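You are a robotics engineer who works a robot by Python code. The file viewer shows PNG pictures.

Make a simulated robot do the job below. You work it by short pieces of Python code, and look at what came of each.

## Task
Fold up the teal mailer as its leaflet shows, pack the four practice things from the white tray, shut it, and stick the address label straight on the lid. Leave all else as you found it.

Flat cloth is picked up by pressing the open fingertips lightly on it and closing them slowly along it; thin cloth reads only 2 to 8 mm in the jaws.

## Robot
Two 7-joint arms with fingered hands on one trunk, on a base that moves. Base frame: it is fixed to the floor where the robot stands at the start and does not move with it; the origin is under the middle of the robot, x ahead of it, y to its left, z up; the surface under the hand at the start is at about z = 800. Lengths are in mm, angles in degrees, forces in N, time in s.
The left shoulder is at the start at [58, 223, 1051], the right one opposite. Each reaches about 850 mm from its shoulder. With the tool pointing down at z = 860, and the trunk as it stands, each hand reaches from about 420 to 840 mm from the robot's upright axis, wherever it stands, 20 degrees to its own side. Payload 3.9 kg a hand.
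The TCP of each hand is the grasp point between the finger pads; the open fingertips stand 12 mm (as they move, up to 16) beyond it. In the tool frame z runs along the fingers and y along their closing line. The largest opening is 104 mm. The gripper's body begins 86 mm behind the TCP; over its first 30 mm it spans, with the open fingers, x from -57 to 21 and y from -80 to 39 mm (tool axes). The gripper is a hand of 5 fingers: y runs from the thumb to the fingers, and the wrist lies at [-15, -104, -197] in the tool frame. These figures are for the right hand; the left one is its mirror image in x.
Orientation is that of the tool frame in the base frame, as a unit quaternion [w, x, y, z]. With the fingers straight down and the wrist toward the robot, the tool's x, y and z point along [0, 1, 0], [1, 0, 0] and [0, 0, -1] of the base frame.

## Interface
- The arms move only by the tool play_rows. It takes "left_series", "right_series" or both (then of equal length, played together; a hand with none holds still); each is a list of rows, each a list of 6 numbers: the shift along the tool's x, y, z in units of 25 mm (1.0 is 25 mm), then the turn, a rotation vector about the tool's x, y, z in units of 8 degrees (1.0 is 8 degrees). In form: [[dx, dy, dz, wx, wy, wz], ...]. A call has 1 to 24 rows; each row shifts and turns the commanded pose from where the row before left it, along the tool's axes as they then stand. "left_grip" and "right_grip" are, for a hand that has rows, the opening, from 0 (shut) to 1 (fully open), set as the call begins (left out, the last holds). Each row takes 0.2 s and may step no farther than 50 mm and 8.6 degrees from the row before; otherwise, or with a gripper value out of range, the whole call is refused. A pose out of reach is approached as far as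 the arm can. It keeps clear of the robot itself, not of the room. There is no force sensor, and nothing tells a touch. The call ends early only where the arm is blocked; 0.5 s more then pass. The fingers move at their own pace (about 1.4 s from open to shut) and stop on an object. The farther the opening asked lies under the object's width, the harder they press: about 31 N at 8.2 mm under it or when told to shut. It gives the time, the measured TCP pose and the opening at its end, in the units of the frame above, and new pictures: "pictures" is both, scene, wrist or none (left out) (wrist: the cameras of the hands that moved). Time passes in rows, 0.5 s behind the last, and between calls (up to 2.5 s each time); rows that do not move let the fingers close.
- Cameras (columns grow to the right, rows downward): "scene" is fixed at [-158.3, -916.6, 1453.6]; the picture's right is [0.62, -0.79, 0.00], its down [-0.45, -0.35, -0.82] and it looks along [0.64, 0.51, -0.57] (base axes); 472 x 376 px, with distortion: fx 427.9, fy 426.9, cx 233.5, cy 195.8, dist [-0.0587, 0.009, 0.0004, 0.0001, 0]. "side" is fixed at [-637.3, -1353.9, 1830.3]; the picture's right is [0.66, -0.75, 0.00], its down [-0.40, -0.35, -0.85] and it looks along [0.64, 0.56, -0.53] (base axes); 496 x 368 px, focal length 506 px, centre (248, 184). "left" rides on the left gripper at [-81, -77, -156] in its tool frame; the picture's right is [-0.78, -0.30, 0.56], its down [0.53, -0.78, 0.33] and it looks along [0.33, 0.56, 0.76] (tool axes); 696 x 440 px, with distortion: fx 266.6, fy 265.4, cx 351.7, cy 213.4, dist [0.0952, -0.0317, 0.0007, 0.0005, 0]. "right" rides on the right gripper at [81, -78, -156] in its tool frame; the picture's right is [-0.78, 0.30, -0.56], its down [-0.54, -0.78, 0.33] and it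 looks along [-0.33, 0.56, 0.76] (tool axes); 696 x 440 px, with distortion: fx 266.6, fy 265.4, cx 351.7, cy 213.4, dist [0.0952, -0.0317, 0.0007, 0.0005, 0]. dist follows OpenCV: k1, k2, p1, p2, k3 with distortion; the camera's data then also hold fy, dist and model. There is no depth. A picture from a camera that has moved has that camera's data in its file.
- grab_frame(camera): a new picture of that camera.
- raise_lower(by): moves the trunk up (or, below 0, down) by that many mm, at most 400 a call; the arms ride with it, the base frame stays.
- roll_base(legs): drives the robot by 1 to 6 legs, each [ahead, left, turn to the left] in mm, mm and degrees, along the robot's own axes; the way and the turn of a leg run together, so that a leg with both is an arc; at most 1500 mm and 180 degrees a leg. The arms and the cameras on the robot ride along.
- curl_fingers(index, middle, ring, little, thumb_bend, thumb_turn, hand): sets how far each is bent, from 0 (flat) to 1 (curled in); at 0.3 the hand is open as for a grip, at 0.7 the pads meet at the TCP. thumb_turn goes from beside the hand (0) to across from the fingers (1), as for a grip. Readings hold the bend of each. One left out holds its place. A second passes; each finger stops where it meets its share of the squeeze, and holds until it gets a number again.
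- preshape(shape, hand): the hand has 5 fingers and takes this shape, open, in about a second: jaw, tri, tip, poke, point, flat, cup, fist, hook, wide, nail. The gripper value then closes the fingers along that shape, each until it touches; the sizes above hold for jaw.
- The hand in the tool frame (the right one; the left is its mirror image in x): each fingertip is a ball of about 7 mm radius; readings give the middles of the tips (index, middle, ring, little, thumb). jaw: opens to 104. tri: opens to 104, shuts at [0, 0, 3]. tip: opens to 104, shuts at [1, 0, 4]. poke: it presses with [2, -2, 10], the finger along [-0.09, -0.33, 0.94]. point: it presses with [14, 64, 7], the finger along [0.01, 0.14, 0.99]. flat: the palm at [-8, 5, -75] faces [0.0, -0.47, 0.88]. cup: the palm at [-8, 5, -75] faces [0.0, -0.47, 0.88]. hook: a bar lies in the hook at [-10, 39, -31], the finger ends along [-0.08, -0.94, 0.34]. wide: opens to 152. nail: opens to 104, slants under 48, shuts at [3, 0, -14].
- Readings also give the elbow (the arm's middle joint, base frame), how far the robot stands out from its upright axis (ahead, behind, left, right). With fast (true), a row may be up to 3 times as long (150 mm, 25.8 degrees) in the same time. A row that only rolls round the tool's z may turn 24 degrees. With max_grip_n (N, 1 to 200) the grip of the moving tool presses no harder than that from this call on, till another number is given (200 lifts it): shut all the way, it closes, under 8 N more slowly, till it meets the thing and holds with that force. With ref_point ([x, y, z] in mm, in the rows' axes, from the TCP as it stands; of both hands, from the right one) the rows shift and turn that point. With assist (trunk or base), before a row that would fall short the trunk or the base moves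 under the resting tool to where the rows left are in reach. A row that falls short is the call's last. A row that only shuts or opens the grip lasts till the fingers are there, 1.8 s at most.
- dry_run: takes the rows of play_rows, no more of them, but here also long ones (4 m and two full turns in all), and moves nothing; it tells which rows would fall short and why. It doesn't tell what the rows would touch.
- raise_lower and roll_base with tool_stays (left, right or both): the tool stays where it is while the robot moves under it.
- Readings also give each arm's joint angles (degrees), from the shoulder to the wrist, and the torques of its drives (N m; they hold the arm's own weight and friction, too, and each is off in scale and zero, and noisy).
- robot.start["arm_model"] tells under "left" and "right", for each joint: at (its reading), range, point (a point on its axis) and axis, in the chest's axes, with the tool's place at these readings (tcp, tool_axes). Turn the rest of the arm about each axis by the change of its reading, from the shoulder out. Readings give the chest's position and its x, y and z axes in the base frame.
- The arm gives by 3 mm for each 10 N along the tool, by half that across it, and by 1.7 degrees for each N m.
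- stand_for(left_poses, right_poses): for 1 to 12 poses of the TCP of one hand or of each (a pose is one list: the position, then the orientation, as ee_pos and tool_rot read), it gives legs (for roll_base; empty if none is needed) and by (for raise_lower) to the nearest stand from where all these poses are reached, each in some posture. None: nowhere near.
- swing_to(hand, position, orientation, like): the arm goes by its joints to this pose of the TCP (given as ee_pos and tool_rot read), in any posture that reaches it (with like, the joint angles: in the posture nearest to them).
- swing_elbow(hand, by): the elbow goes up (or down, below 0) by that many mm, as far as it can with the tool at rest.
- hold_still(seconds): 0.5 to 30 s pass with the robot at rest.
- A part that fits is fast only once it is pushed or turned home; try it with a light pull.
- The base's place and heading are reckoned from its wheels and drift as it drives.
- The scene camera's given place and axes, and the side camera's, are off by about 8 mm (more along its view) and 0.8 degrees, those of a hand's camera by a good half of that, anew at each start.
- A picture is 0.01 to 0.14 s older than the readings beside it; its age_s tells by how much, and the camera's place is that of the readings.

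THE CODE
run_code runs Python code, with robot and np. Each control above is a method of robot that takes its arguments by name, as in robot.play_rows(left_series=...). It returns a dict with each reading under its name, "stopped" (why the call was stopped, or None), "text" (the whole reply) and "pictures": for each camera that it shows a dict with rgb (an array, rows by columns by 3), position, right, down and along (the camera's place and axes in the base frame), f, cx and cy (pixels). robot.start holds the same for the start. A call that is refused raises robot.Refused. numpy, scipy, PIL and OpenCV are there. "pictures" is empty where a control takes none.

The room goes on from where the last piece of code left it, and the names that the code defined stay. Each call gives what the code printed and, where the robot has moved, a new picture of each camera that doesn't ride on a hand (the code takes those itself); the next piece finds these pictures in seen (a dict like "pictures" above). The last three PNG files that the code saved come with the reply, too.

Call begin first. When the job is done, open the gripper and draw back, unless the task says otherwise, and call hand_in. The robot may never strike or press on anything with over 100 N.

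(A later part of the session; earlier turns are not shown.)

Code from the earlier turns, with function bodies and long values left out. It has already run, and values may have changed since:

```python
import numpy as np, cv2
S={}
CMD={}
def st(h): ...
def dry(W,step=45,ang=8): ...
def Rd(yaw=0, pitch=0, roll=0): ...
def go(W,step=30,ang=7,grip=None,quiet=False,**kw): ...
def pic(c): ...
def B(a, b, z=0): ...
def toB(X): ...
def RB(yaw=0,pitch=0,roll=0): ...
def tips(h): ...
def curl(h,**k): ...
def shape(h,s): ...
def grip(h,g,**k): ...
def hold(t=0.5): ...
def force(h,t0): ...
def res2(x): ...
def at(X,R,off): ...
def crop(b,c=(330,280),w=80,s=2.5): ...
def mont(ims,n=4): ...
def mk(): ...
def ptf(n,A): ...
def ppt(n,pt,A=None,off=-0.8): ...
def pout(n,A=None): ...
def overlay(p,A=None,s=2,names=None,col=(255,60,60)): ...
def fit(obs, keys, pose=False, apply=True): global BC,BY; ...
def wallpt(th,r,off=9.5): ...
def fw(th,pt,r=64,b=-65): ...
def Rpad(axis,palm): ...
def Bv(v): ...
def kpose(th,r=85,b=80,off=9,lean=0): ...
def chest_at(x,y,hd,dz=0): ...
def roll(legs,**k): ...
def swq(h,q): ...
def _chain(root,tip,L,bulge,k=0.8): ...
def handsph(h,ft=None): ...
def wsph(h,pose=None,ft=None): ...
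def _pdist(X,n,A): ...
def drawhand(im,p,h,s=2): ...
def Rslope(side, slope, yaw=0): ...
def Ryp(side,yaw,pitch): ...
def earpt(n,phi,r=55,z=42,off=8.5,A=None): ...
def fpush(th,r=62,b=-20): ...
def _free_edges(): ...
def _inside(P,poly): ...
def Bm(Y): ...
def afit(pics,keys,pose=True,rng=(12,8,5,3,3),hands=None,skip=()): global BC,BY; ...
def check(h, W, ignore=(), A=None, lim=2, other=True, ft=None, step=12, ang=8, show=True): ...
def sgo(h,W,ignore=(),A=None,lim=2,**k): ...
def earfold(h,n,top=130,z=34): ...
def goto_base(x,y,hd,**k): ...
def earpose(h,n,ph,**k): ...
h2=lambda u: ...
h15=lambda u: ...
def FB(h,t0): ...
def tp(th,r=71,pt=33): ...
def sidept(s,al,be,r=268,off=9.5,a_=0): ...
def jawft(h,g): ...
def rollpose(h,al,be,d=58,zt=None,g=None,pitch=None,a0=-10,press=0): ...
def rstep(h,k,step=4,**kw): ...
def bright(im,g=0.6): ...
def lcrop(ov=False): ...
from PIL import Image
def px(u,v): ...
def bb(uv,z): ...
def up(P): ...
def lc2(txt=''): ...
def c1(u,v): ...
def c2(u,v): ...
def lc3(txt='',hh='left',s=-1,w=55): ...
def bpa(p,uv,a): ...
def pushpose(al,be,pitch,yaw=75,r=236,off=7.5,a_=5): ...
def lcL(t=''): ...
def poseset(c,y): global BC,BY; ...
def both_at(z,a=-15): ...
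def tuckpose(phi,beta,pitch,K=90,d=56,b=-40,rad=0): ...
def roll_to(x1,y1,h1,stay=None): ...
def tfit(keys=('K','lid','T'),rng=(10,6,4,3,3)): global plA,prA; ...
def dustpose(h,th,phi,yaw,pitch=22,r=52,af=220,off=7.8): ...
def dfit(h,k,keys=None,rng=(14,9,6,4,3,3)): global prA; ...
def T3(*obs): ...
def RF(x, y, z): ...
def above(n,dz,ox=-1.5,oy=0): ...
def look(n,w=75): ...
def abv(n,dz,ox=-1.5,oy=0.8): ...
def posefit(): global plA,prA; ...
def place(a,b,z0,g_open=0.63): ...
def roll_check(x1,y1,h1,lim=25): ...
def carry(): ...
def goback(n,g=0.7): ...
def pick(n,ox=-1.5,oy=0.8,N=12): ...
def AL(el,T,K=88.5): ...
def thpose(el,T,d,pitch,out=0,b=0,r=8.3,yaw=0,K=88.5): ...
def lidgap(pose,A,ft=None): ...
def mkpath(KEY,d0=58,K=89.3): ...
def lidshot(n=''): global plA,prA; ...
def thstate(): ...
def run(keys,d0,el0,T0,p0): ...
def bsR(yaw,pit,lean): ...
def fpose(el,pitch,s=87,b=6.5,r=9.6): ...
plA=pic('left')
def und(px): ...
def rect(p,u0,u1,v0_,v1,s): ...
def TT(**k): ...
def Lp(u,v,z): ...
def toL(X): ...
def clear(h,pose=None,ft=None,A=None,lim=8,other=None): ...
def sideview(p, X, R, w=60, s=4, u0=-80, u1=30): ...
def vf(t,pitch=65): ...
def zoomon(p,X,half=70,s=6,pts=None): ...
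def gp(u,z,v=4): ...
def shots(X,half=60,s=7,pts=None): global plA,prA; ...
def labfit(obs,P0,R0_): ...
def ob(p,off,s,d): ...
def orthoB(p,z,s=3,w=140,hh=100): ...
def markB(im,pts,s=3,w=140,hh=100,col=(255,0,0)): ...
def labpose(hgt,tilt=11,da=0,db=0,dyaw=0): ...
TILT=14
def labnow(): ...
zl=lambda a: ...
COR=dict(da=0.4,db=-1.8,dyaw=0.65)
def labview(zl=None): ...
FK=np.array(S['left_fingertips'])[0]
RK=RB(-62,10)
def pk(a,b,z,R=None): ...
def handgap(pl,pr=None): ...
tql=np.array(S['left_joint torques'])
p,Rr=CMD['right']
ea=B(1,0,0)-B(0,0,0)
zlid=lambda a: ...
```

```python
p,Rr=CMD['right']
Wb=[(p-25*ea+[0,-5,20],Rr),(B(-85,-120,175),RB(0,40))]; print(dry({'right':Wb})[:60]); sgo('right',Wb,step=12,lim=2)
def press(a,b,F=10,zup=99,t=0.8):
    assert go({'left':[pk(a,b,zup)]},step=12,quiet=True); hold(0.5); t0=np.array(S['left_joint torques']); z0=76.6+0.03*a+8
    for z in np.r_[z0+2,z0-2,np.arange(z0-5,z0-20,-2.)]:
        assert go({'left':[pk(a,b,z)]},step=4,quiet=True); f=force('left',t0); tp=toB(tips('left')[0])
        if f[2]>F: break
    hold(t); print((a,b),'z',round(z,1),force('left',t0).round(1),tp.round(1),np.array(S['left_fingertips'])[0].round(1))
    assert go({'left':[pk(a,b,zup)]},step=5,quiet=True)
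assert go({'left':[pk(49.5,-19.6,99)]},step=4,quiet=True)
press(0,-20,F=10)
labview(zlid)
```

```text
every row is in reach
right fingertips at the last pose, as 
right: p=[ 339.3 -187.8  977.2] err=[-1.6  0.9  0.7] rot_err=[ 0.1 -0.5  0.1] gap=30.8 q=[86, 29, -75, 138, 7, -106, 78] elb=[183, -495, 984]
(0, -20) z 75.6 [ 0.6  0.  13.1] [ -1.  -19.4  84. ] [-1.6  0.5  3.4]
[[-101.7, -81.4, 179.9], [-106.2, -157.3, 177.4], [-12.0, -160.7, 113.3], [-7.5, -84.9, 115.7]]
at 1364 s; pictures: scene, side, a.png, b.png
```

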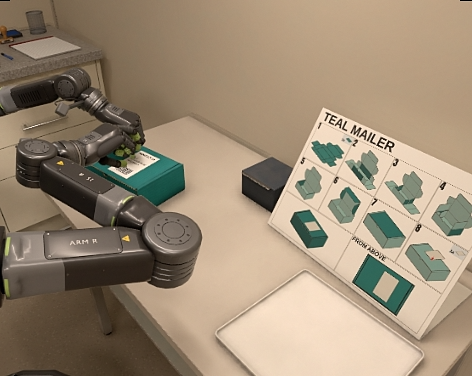

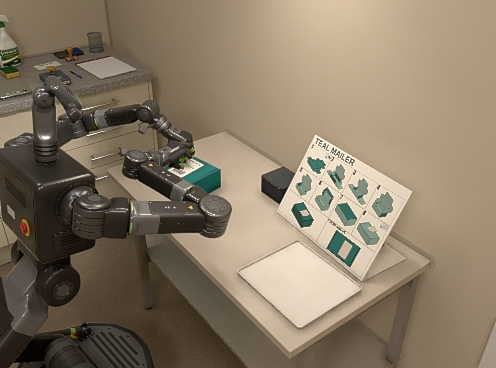

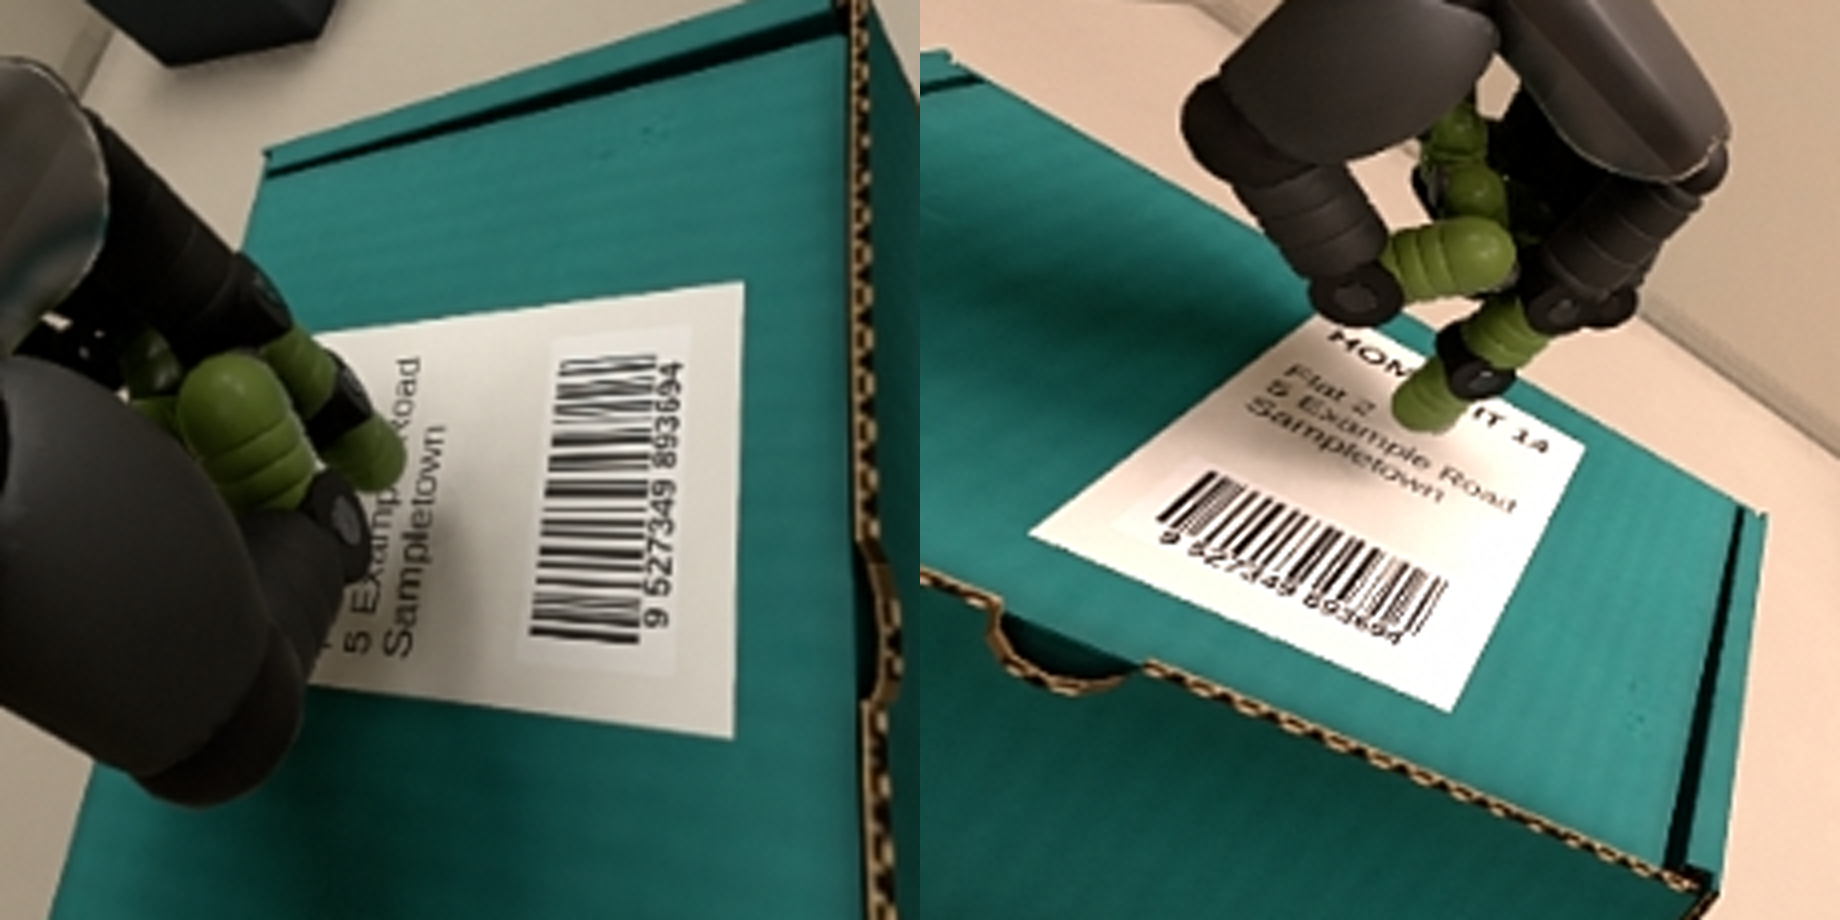

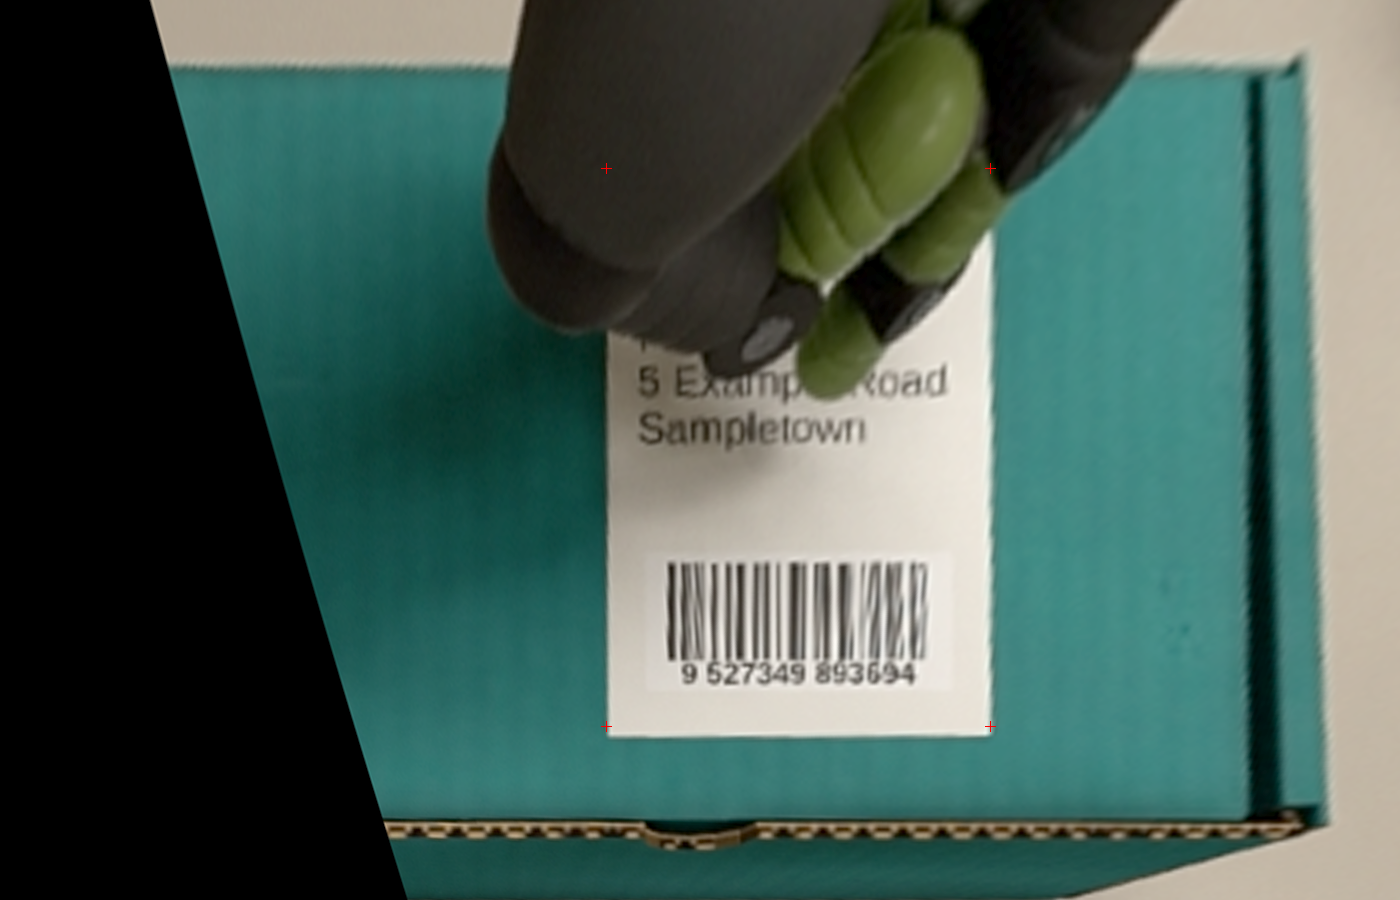

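```python
Wb=[(B(-70,-190,175),RB(10,35))]; print(dry({'right':Wb})[:40]); sgo('right',Wb,step=20)
PTS=[(44,6),(44,-20),(44,-46),(0,-46),(-44,-46),(-44,-20),(-44,6),(0,6)]
print([handgap(pk(a,b,80))[0] for a,b in PTS],[clear('left',pk(a,b,88),lim=2) for a,b in PTS])
print(dry({'left':[pk(a,b,80) for a,b in PTS]})[:60])
for a,b in PTS: press(a,b,F=8,t=0.5)
sgo('left',[(B(30,20,150),RB(-45,8))],step=20); hold(0.5)
labview(zlid)
```

```text
every row is in reach
right fingertips a
right: p=[ 355.7 -258.5  976.4] err=[-1.2 -0.  -0.1] rot_err=[ 0.2 -0.5  0.2] gap=30.8 q=[83, 52, -66, 138, 24, -76, 70] elb=[98, -598, 1001]
[174, 153, 132, 109, 99, 124, 150, 157] ['', '', '', '', '', '', '', '']
every row is in reach
left fingertips at the last pose, as n
(44, 6) z 78.9 [-0.9 -0.3 10.6] [42.3  6.5 85.3] [-2.5  0.2  2.7]
(44, -20) z 78.9 [ 0.5  0.1 10.9] [ 42.3 -18.2  86.5] [-1.5 -0.5  2.8]
(44, -46) z 80.9 [-1.6  1.6  8.8] [ 41.4 -44.7  85.6] [-2.4  0.1  2.9]
(0, -46) z 77.6 [-0.2 -0.4  9.3] [ -1.7 -45.7  85.2] [-2.3 -0.1  2.7]
(-44, -46) z 76.3 [-0.1 -1.   9.3] [-46.3 -44.9  82.7] [-1.7 -0.5  2.8]
(-44, -20) z 76.3 [-1.2  0.3 10.3] [-46.  -18.9  82.4] [-2.4 -0.3  3.2]
(-44, 6) z 76.3 [-1.8  0.7 10.7] [-44.8   6.9  82.2] [-2.1 -0.7  3.3]
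(0, 6) z 77.6 [-0.5  1.3 11.5] [-1.7  6.3 85. ] [-2.3 -1.   3.3]
left: p=[452.6 -46.5 953.4] err=[-1.4  0.6  1.9] rot_err=[ 0.1 -0.3 -0.1] gap=0.0 q=[96, 40, -69, 96, 78, -64, 14] elb=[199, 290, 1041]
[[-93.0, -155.8, 180.5], [-84.1, -231.2, 178.2], [3.3, -218.9, 106.1], [-5.6, -143.4, 108.3]]
at 1420 s; pictures: scene, side, a.png, b.png
```

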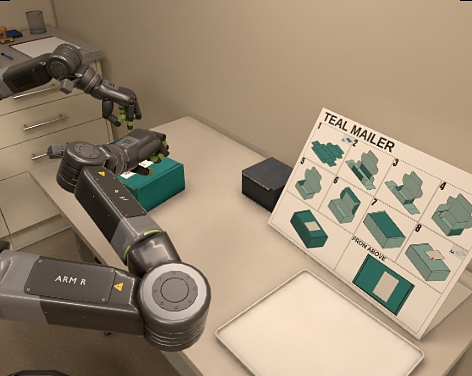

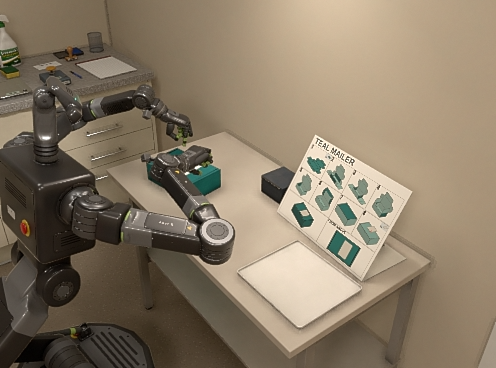

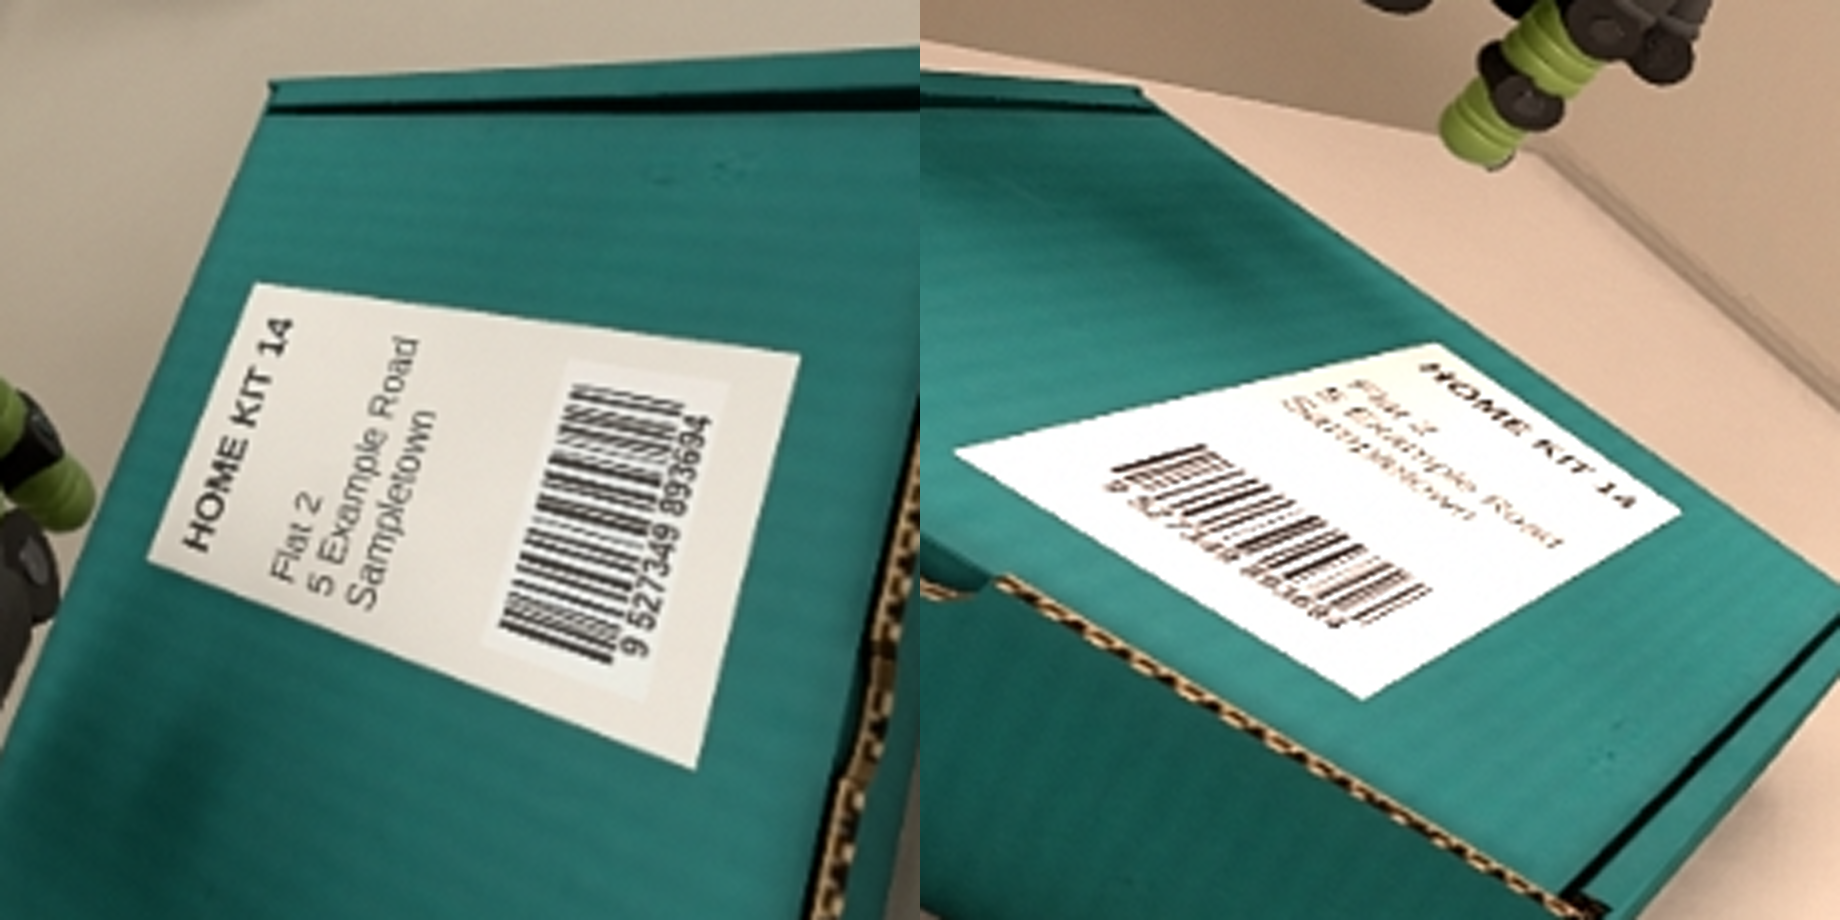

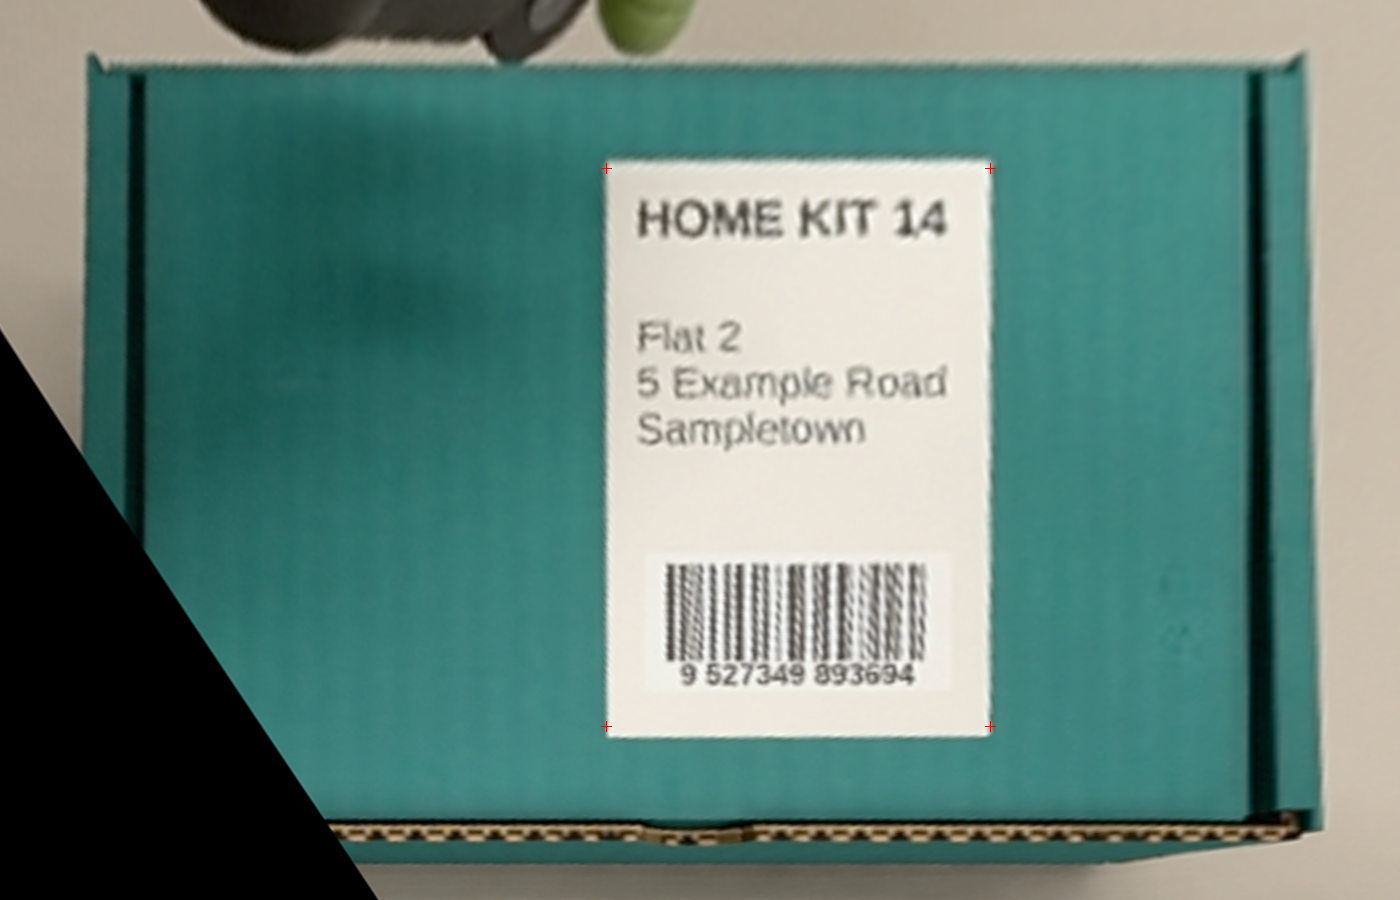

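```python
im0=orthoB(plA,zlid,s=5); VP=CMD['left']
assert go({'left':[pk(0,-20,110),pk(0,-20,95)]},step=15,quiet=True); hold(0.5); t0=np.array(S['left_joint torques'])
for z in (87,85,83.5,82.5,81.5):
    assert go({'left':[pk(0,-20,z)]},step=4,quiet=True); f=force('left',t0)
    if f[2]>2.5: break
print(z,f.round(1),toB(tips('left')[0]).round(1)); pr0=pic('right')
for db in (3,6,8):
    assert go({'left':[pk(0,-20+db,z)]},step=2,quiet=True); print(db,force('left',t0).round(1),toB(tips('left')[0]).round(1))
assert go({'left':[pk(0,-12,100)]},step=4,quiet=True)
sgo('left',[VP],step=20); hold(0.5); plA=pic('left'); im1=orthoB(plA,zlid,s=5)
Image.fromarray(np.vstack([im0[80:930],im1[80:930]])).save('b.png')
```

```text
82.5 [-0.1 -1.4  4.3] [ -0.8 -21.   85.5]
3 [ 1.1 -1.7  3.6] [ -1.1 -16.2  85.2]
6 [-0.7 -1.9  4.8] [ -1.9 -15.9  85.2]
8 [ 0.2 -1.7  4.3] [ -2.7 -13.3  85.5]
left: p=[452.  -48.  952.2] err=[-2.  -0.9  0.7] rot_err=[ 0.2 -0.1 -0.1] gap=0.0 q=[96, 40, -70, 96, 78, -64, 15] elb=[199, 287, 1041]
at 1429 s; pictures: scene, side, b.png
```

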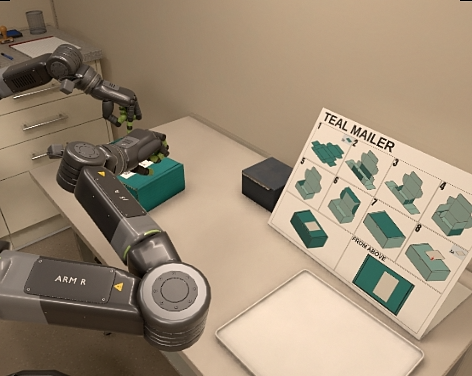

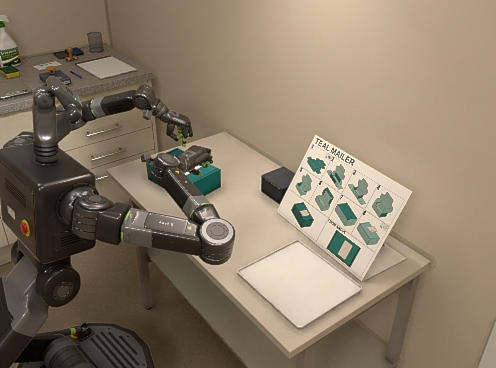

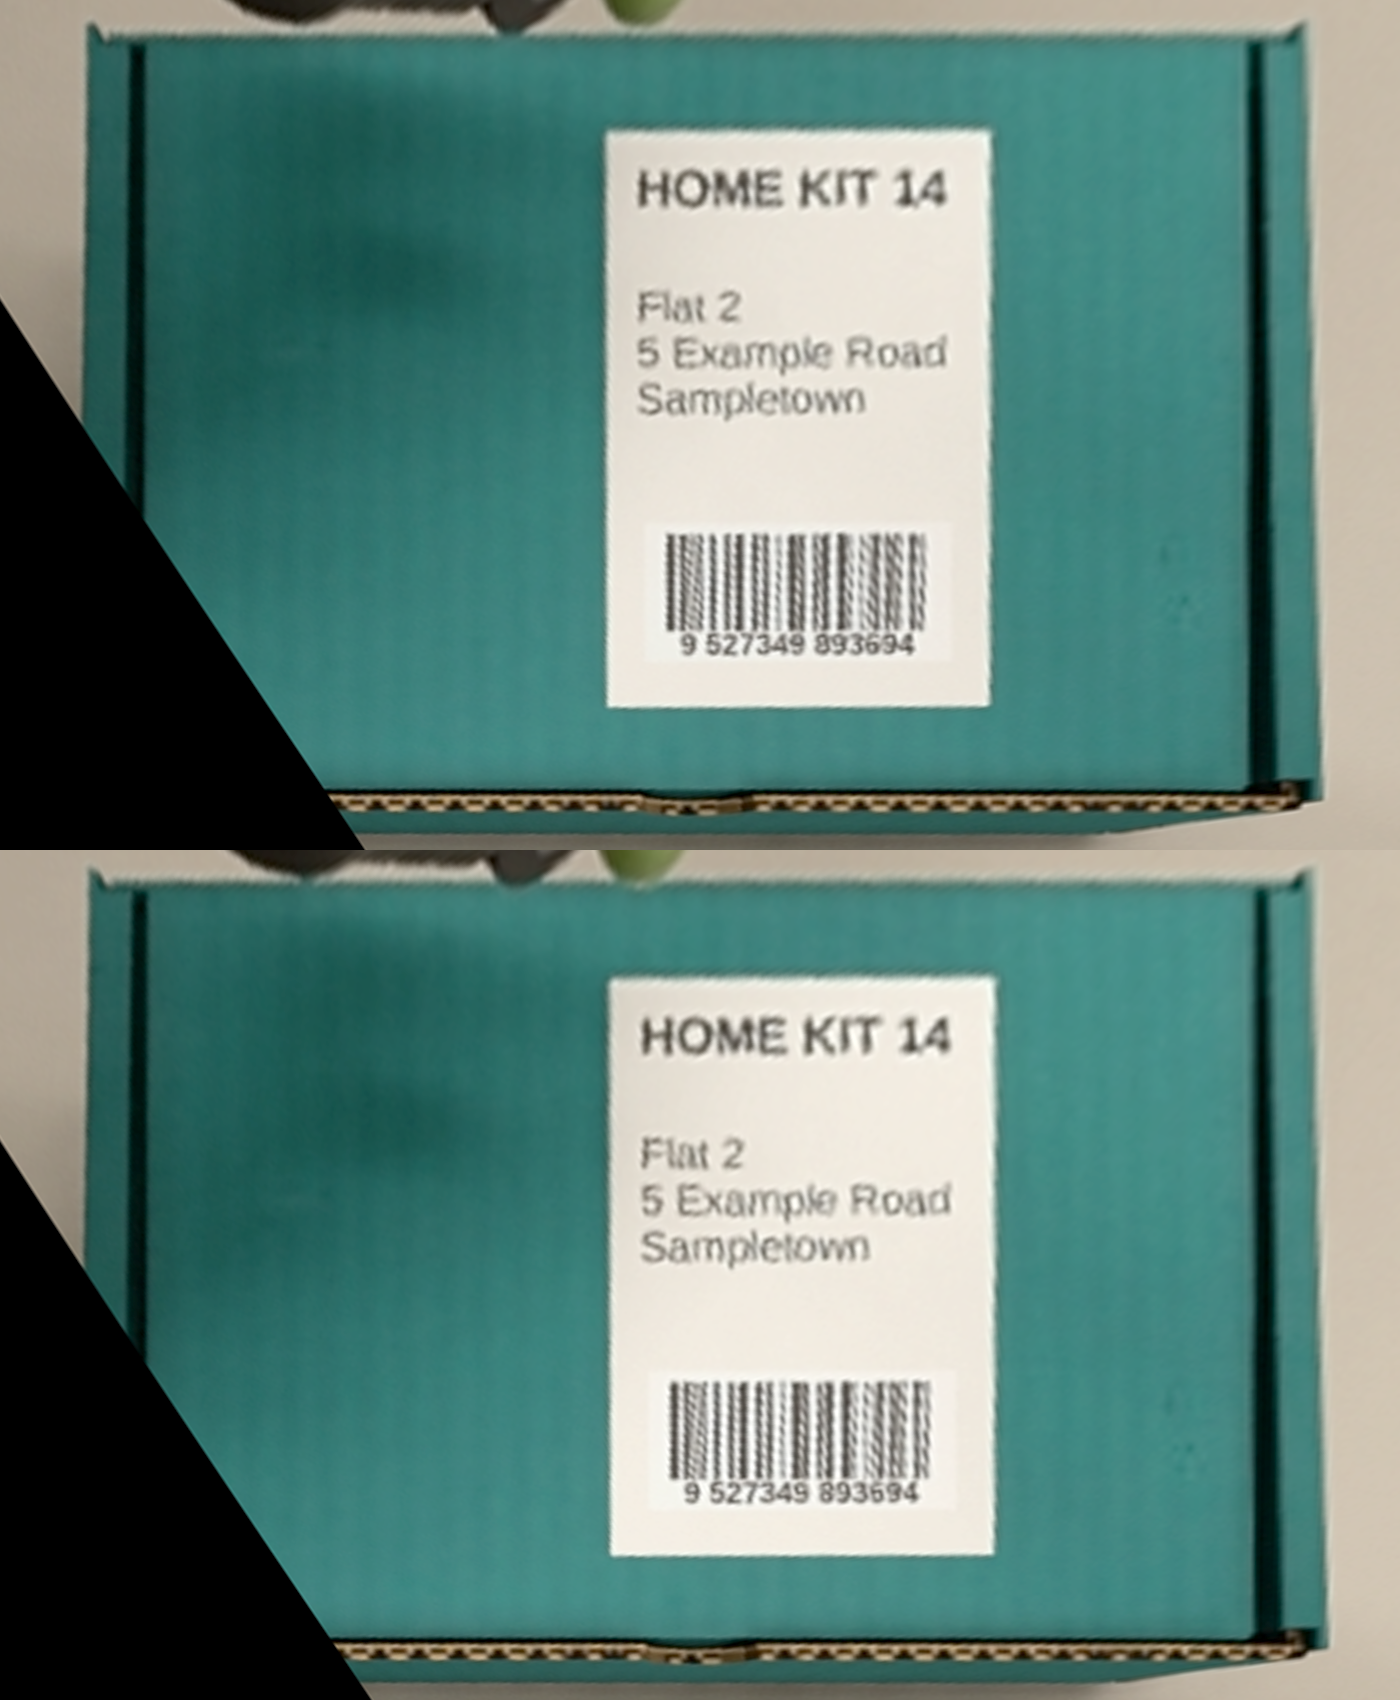

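```python
sgo('left',[(B(-20,60,190),RB(-45,0))],step=20)
shape('left','flat'); hold(1.5); FF=np.array(S['left_fingertips']); print(FF.round(1).tolist())
RFl=RB(-45,0)
def pf(a,b,z): return at(B(a,b,z),RFl,FF[1])
print([toB(pf(0,-20,85)[0]+RFl@t).round(0).tolist() for t in FF],clear('left',pf(0,-20,86),lim=10,other=wsph('right')),dry({'left':[pf(0,-20,120),pf(0,-20,82),pf(-10,-20,82)]})[:40])
sgo('left',[pf(0,-20,130),pf(0,-20,98)],step=15,lim=4); hold(0.5); t0=np.array(S['left_joint torques'])
for z in np.arange(90,76,-1.5):
    assert go({'left':[pf(0,-20,z)]},step=4,quiet=True); f=force('left',t0)
    if f[2]>2.8: break
print(z,f.round(1),toB(tips('left')[1]).round(1))
for da in (-3,-6,-9):
    assert go({'left':[pf(da,-20,z)]},step=2,quiet=True); print(da,force('left',t0).round(1),toB(tips('left')[1]).round(1))
assert go({'left':[pf(-9,-20,105)]},step=4,quiet=True)
sgo('left',[(VP[0]+[0,0,15],VP[1])],step=20); hold(0.5); plA=pic('left'); im2=orthoB(plA,zlid,s=5)
Image.fromarray(np.vstack([im1[80:950],im2[80:990]])).save('b.png')
```

```text
left: p=[401.4  -6.7 991.7] err=[-2.   1.1  0.2] rot_err=[-0.1 -0.   0. ] gap=0.0 q=[102, 44, -68, 100, 86, -77, 15] elb=[180, 310, 1071]
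[[-10.9, 96.5, -25.8], [11.3, 106.0, -19.6], [33.0, 98.1, -24.3], [54.1, 75.4, -37.6], [-40.0, 56.7, -46.7]]
[[-22.0, -29.0, 91.0], [-0.0, -20.0, 85.0], [10.0, 1.0, 90.0], [9.0, 32.0, 103.0], [-71.0, -21.0, 112.0]] lid:middle3:3 lid:ring3:7 lid:index3:10 every row is in reach
left fingertips at
left: p=[339.4 -21.9 879.9] err=[-1.3 -0.2  0. ] rot_err=[0. 0. 0.] gap=0.0 q=[91, 51, -74, 119, 73, -68, 28] elb=[153, 337, 1023]
78.0 [ 1.3 -0.3  5.5] [ -1.1 -23.2  83.8]
-3 [ 2.9 -1.4  5.6] [ -1.5 -21.6  83.4]
-6 [ 3.6 -1.5  5.8] [ -6.  -20.4  82.6]
-9 [ 3.3 -0.9  6.5] [ -9.7 -20.6  81.8]
left: p=[451.3 -47.9 967.4] err=[-2.7 -0.8  0.9] rot_err=[-0.1  0.1 -0.4] gap=0.0 q=[98, 40, -70, 95, 80, -65, 14] elb=[197, 286, 1050]
at 1450 s; pictures: scene, side, b.png
```

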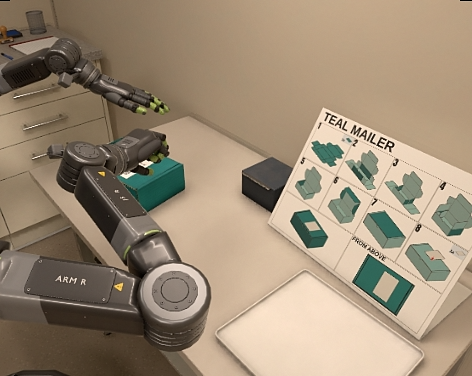

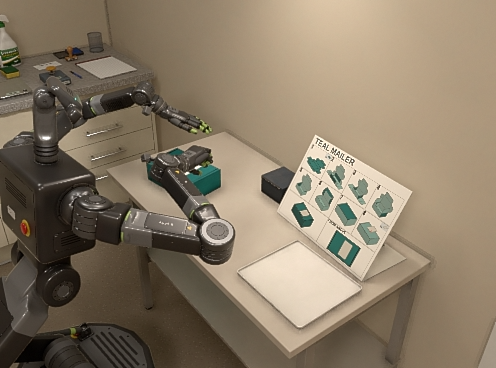

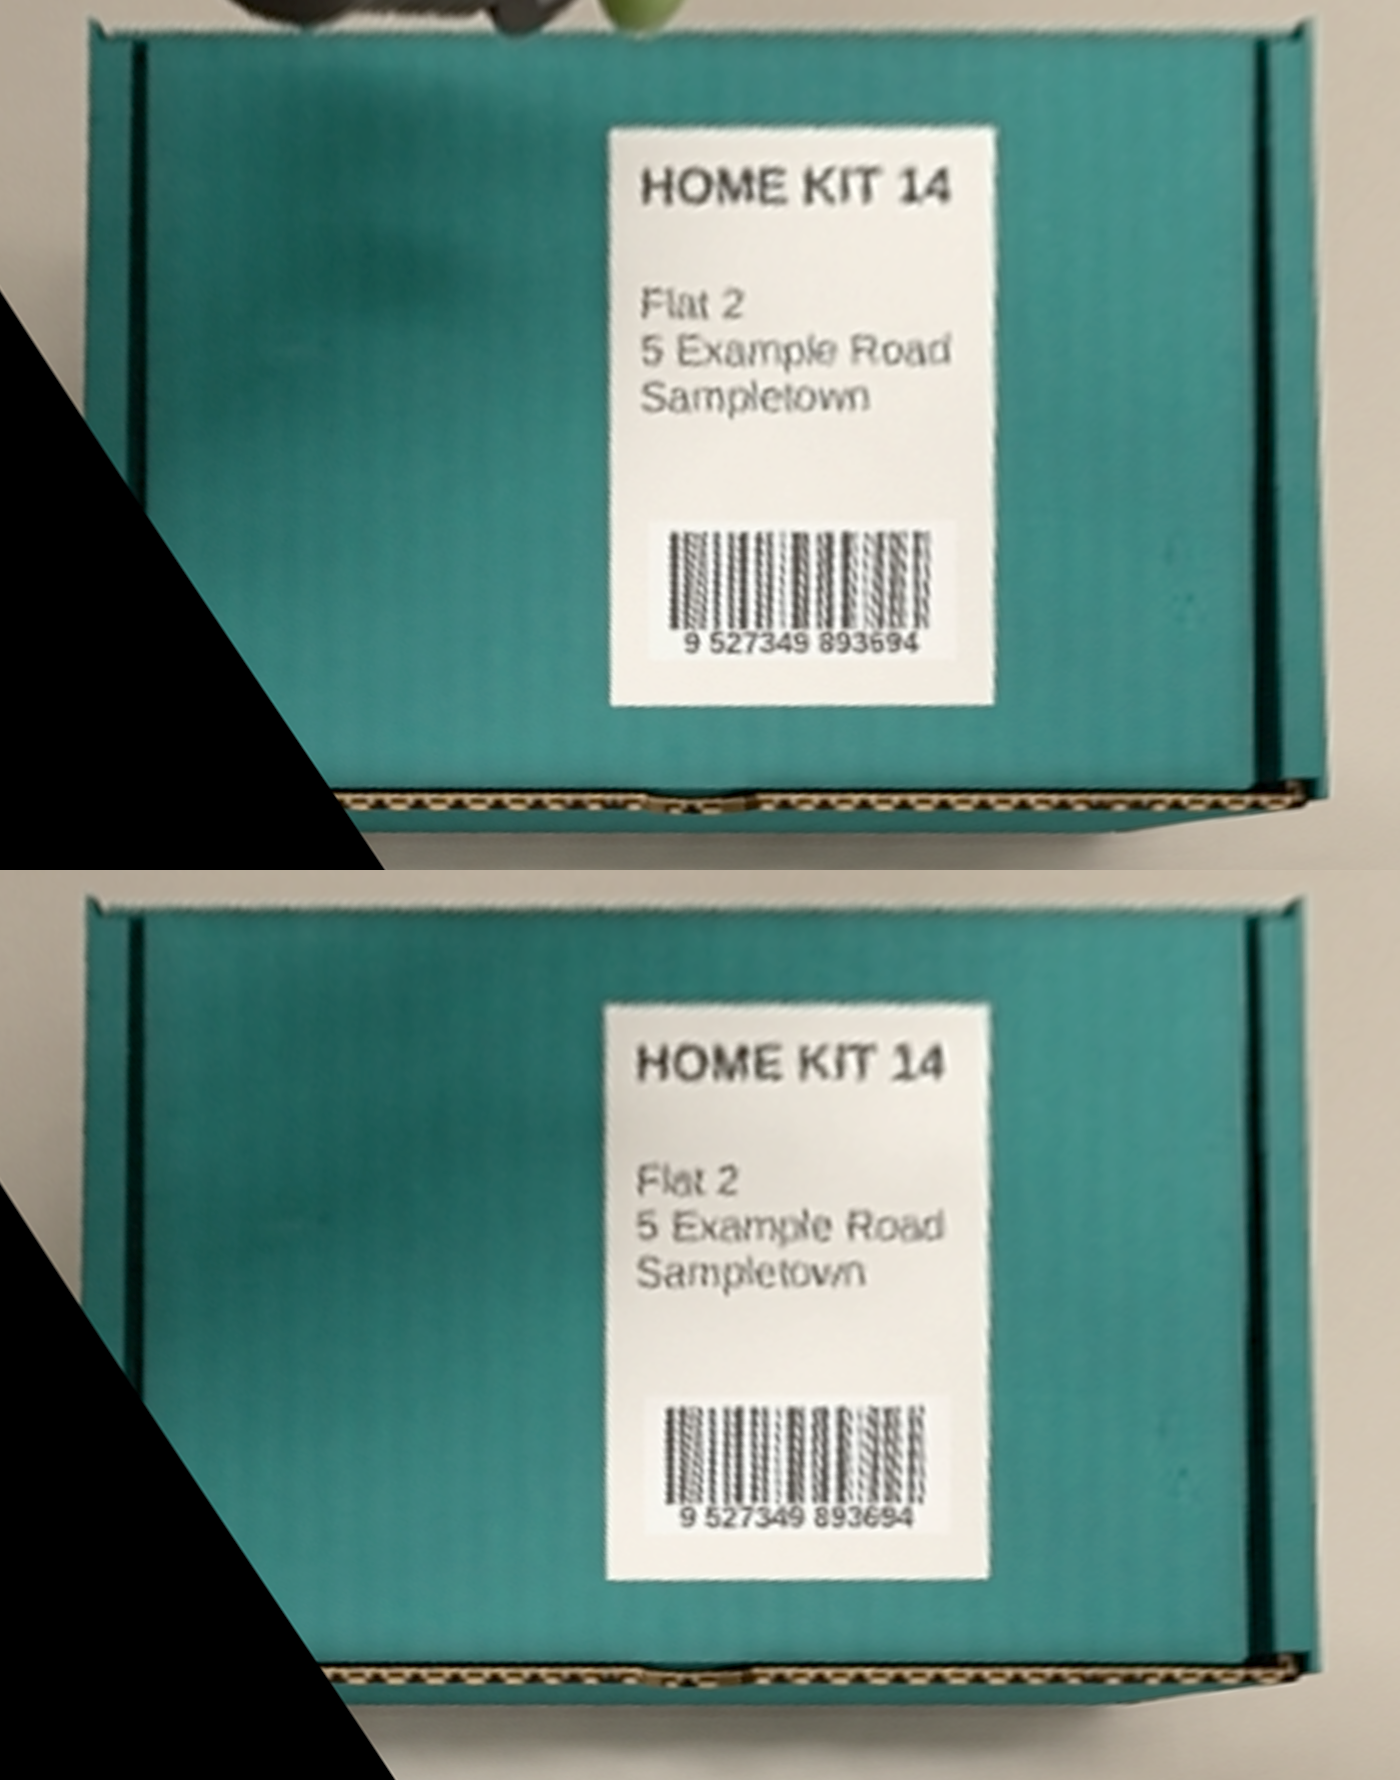

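```python
sgo('left',[(B(0,30,200),RB(-55,8))],step=20)
shape('left','poke'); hold(2.5); FK=np.array(S['left_fingertips'])[0]; print(np.array(S['left_fingertips']).round(1).tolist())
sgo('left',[pk(0,-20,125)],step=20)
def press2(a,b,F=19,zup=99):
    assert go({'left':[pk(a,b,zup)]},step=12,quiet=True); hold(0.5); t0=np.array(S['left_joint torques']); z0=76.6+0.03*a+8
    for z in np.r_[z0+2,z0-3,np.arange(z0-7,z0-24,-2.5)]:
        assert go({'left':[pk(a,b,z)]},step=4,quiet=True); f=force('left',t0); tp=toB(tips('left')[0])
        if f[2]>F or tp[2]<z0-5: break
    hold(1.5); print((a,b),'z',round(z,1),force('left',t0).round(1),tp.round(1),np.array(S['left_fingertips'])[0].round(1))
    assert go({'left':[pk(a,b,zup)]},step=5,quiet=True)
for a in (1,32,-30): press2(a,-20)
sgo('left',[VP],step=20); hold(0.5); plA=pic('left'); im3=orthoB(plA,zlid,s=5); Image.fromarray(im3[50:990]).save('b.png')
```

```text
left: p=[ 422.   -38.5 1001.5] err=[-1.8 -0.9  0. ] rot_err=[-0.1 -0.4 -0.3] gap=0.0 q=[100, 42, -66, 96, 90, -69, 3] elb=[192, 299, 1057]
[[-3.3, -0.4, 2.7], [8.1, -3.5, -47.2], [25.3, -6.8, -55.5], [36.7, -7.6, -61.6], [-5.3, -3.0, -41.1]]
left: p=[425.  -87.9 929.6] err=[-2.4 -2.   0.4] rot_err=[ 0.3  0.  -0.2] gap=0.0 q=[91, 37, -68, 95, 87, -60, -3] elb=[203, 278, 1020]
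(1, -20) z 70.1 [-2.   2.9 22.1] [  0.2 -20.9  84.5] [-1.4  0.3  3.4]
(32, -20) z 71.1 [ 4.3 -4.  20.8] [ 32.2 -21.   87.1] [-3.2 -5.   1.4]
(-30, -20) z 71.7 [-2.3  3.4 21.5] [-29.7 -19.3  82.9] [-1.8 -0.6  2.3]
left: p=[452.5 -48.7 952.3] err=[-1.5 -1.6  0.8] rot_err=[-0.1 -0.  -0.2] gap=0.0 q=[95, 39, -69, 95, 78, -64, 14] elb=[199, 287, 1036]
at 1486 s; pictures: scene, side, b.png
```

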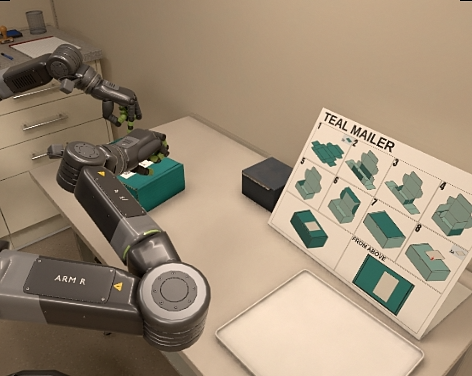

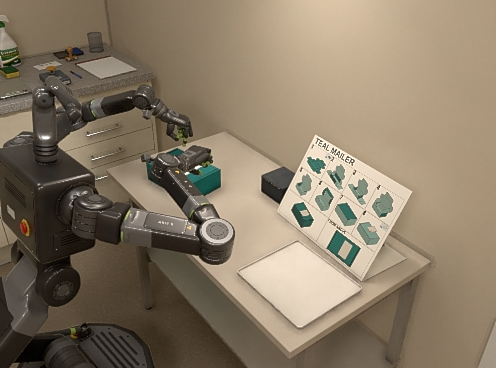

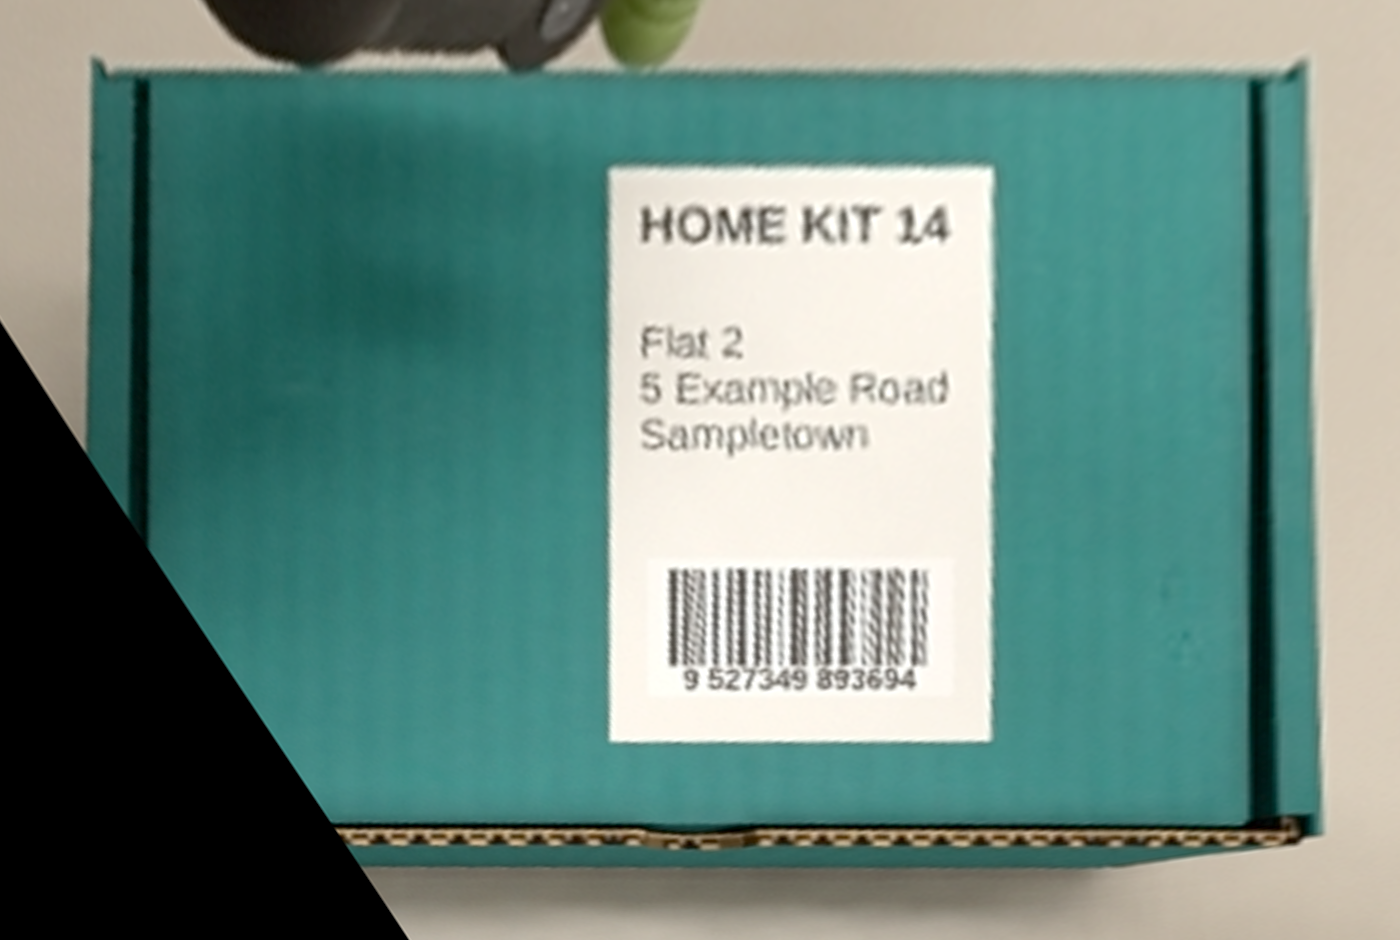

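```python
hd=S['robot x, y, heading'][2]
sgo('left',[(B(0,90,220),RB(-40,8)),(RF(450,300,1020),Rd(hd-30,8))],step=25)
sgo('right',[(RF(470,-200,1020),Rd(hd+10,15))],step=25)
for h_ in ('left','right'): shape(h_,'jaw'); grip(h_,1.0,max_grip_n=200)
roll([[-120,0,0]]); hold(10)
st('left'); st('right')
pl=pic('left'); pr=pic('right'); ps=pic('scene')
s0=robot.start['pictures']['scene']['rgb']
Image.fromarray(cv2.resize(np.hstack([s0,ps['rgb']]),None,fx=2,fy=2,interpolation=cv2.INTER_CUBIC)).save('a.png')
Image.fromarray(np.hstack([zoomon(pl,B(0,0,40),110,4)[0],zoomon(pr,B(0,0,40),110,4)[0]])).save('b.png')
```

```text
left: p=[ 319.1  160.  1021.1] err=[-0.4 -0.   1.1] rot_err=[ 0.3 -0.2 -0.3] gap=0.0 q=[97, 79, -56, 119, 96, -73, 12] elb=[16, 418, 1060]
right: p=[ 313.3 -340.5 1019.1] err=[-0.9 -0.2 -0.9] rot_err=[-0.  -0.4  0. ] gap=30.8 q=[97, 62, -57, 132, 66, -85, 56] elb=[53, -627, 1060]
roll None {} [-268.7, -104.3, -2.7]
left: p=[ 197.2  167.2 1020.5] err=[ 0.2  0.6 -0.7] rot_err=[ 0.   0.2 -0. ] gap=98.0 q=[97, 79, -56, 119, 96, -73, 12] elb=[-106, 429, 1058]
right: p=[ 192.4 -334.4 1020.8] err=[ 0.5 -0.4 -0.5] rot_err=[-0.1  0.1 -0. ] gap=98.8 q=[97, 62, -57, 132, 66, -85, 56] elb=[-64, -622, 1061]
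at 1506 s; pictures: scene, side, a.png, b.png
```

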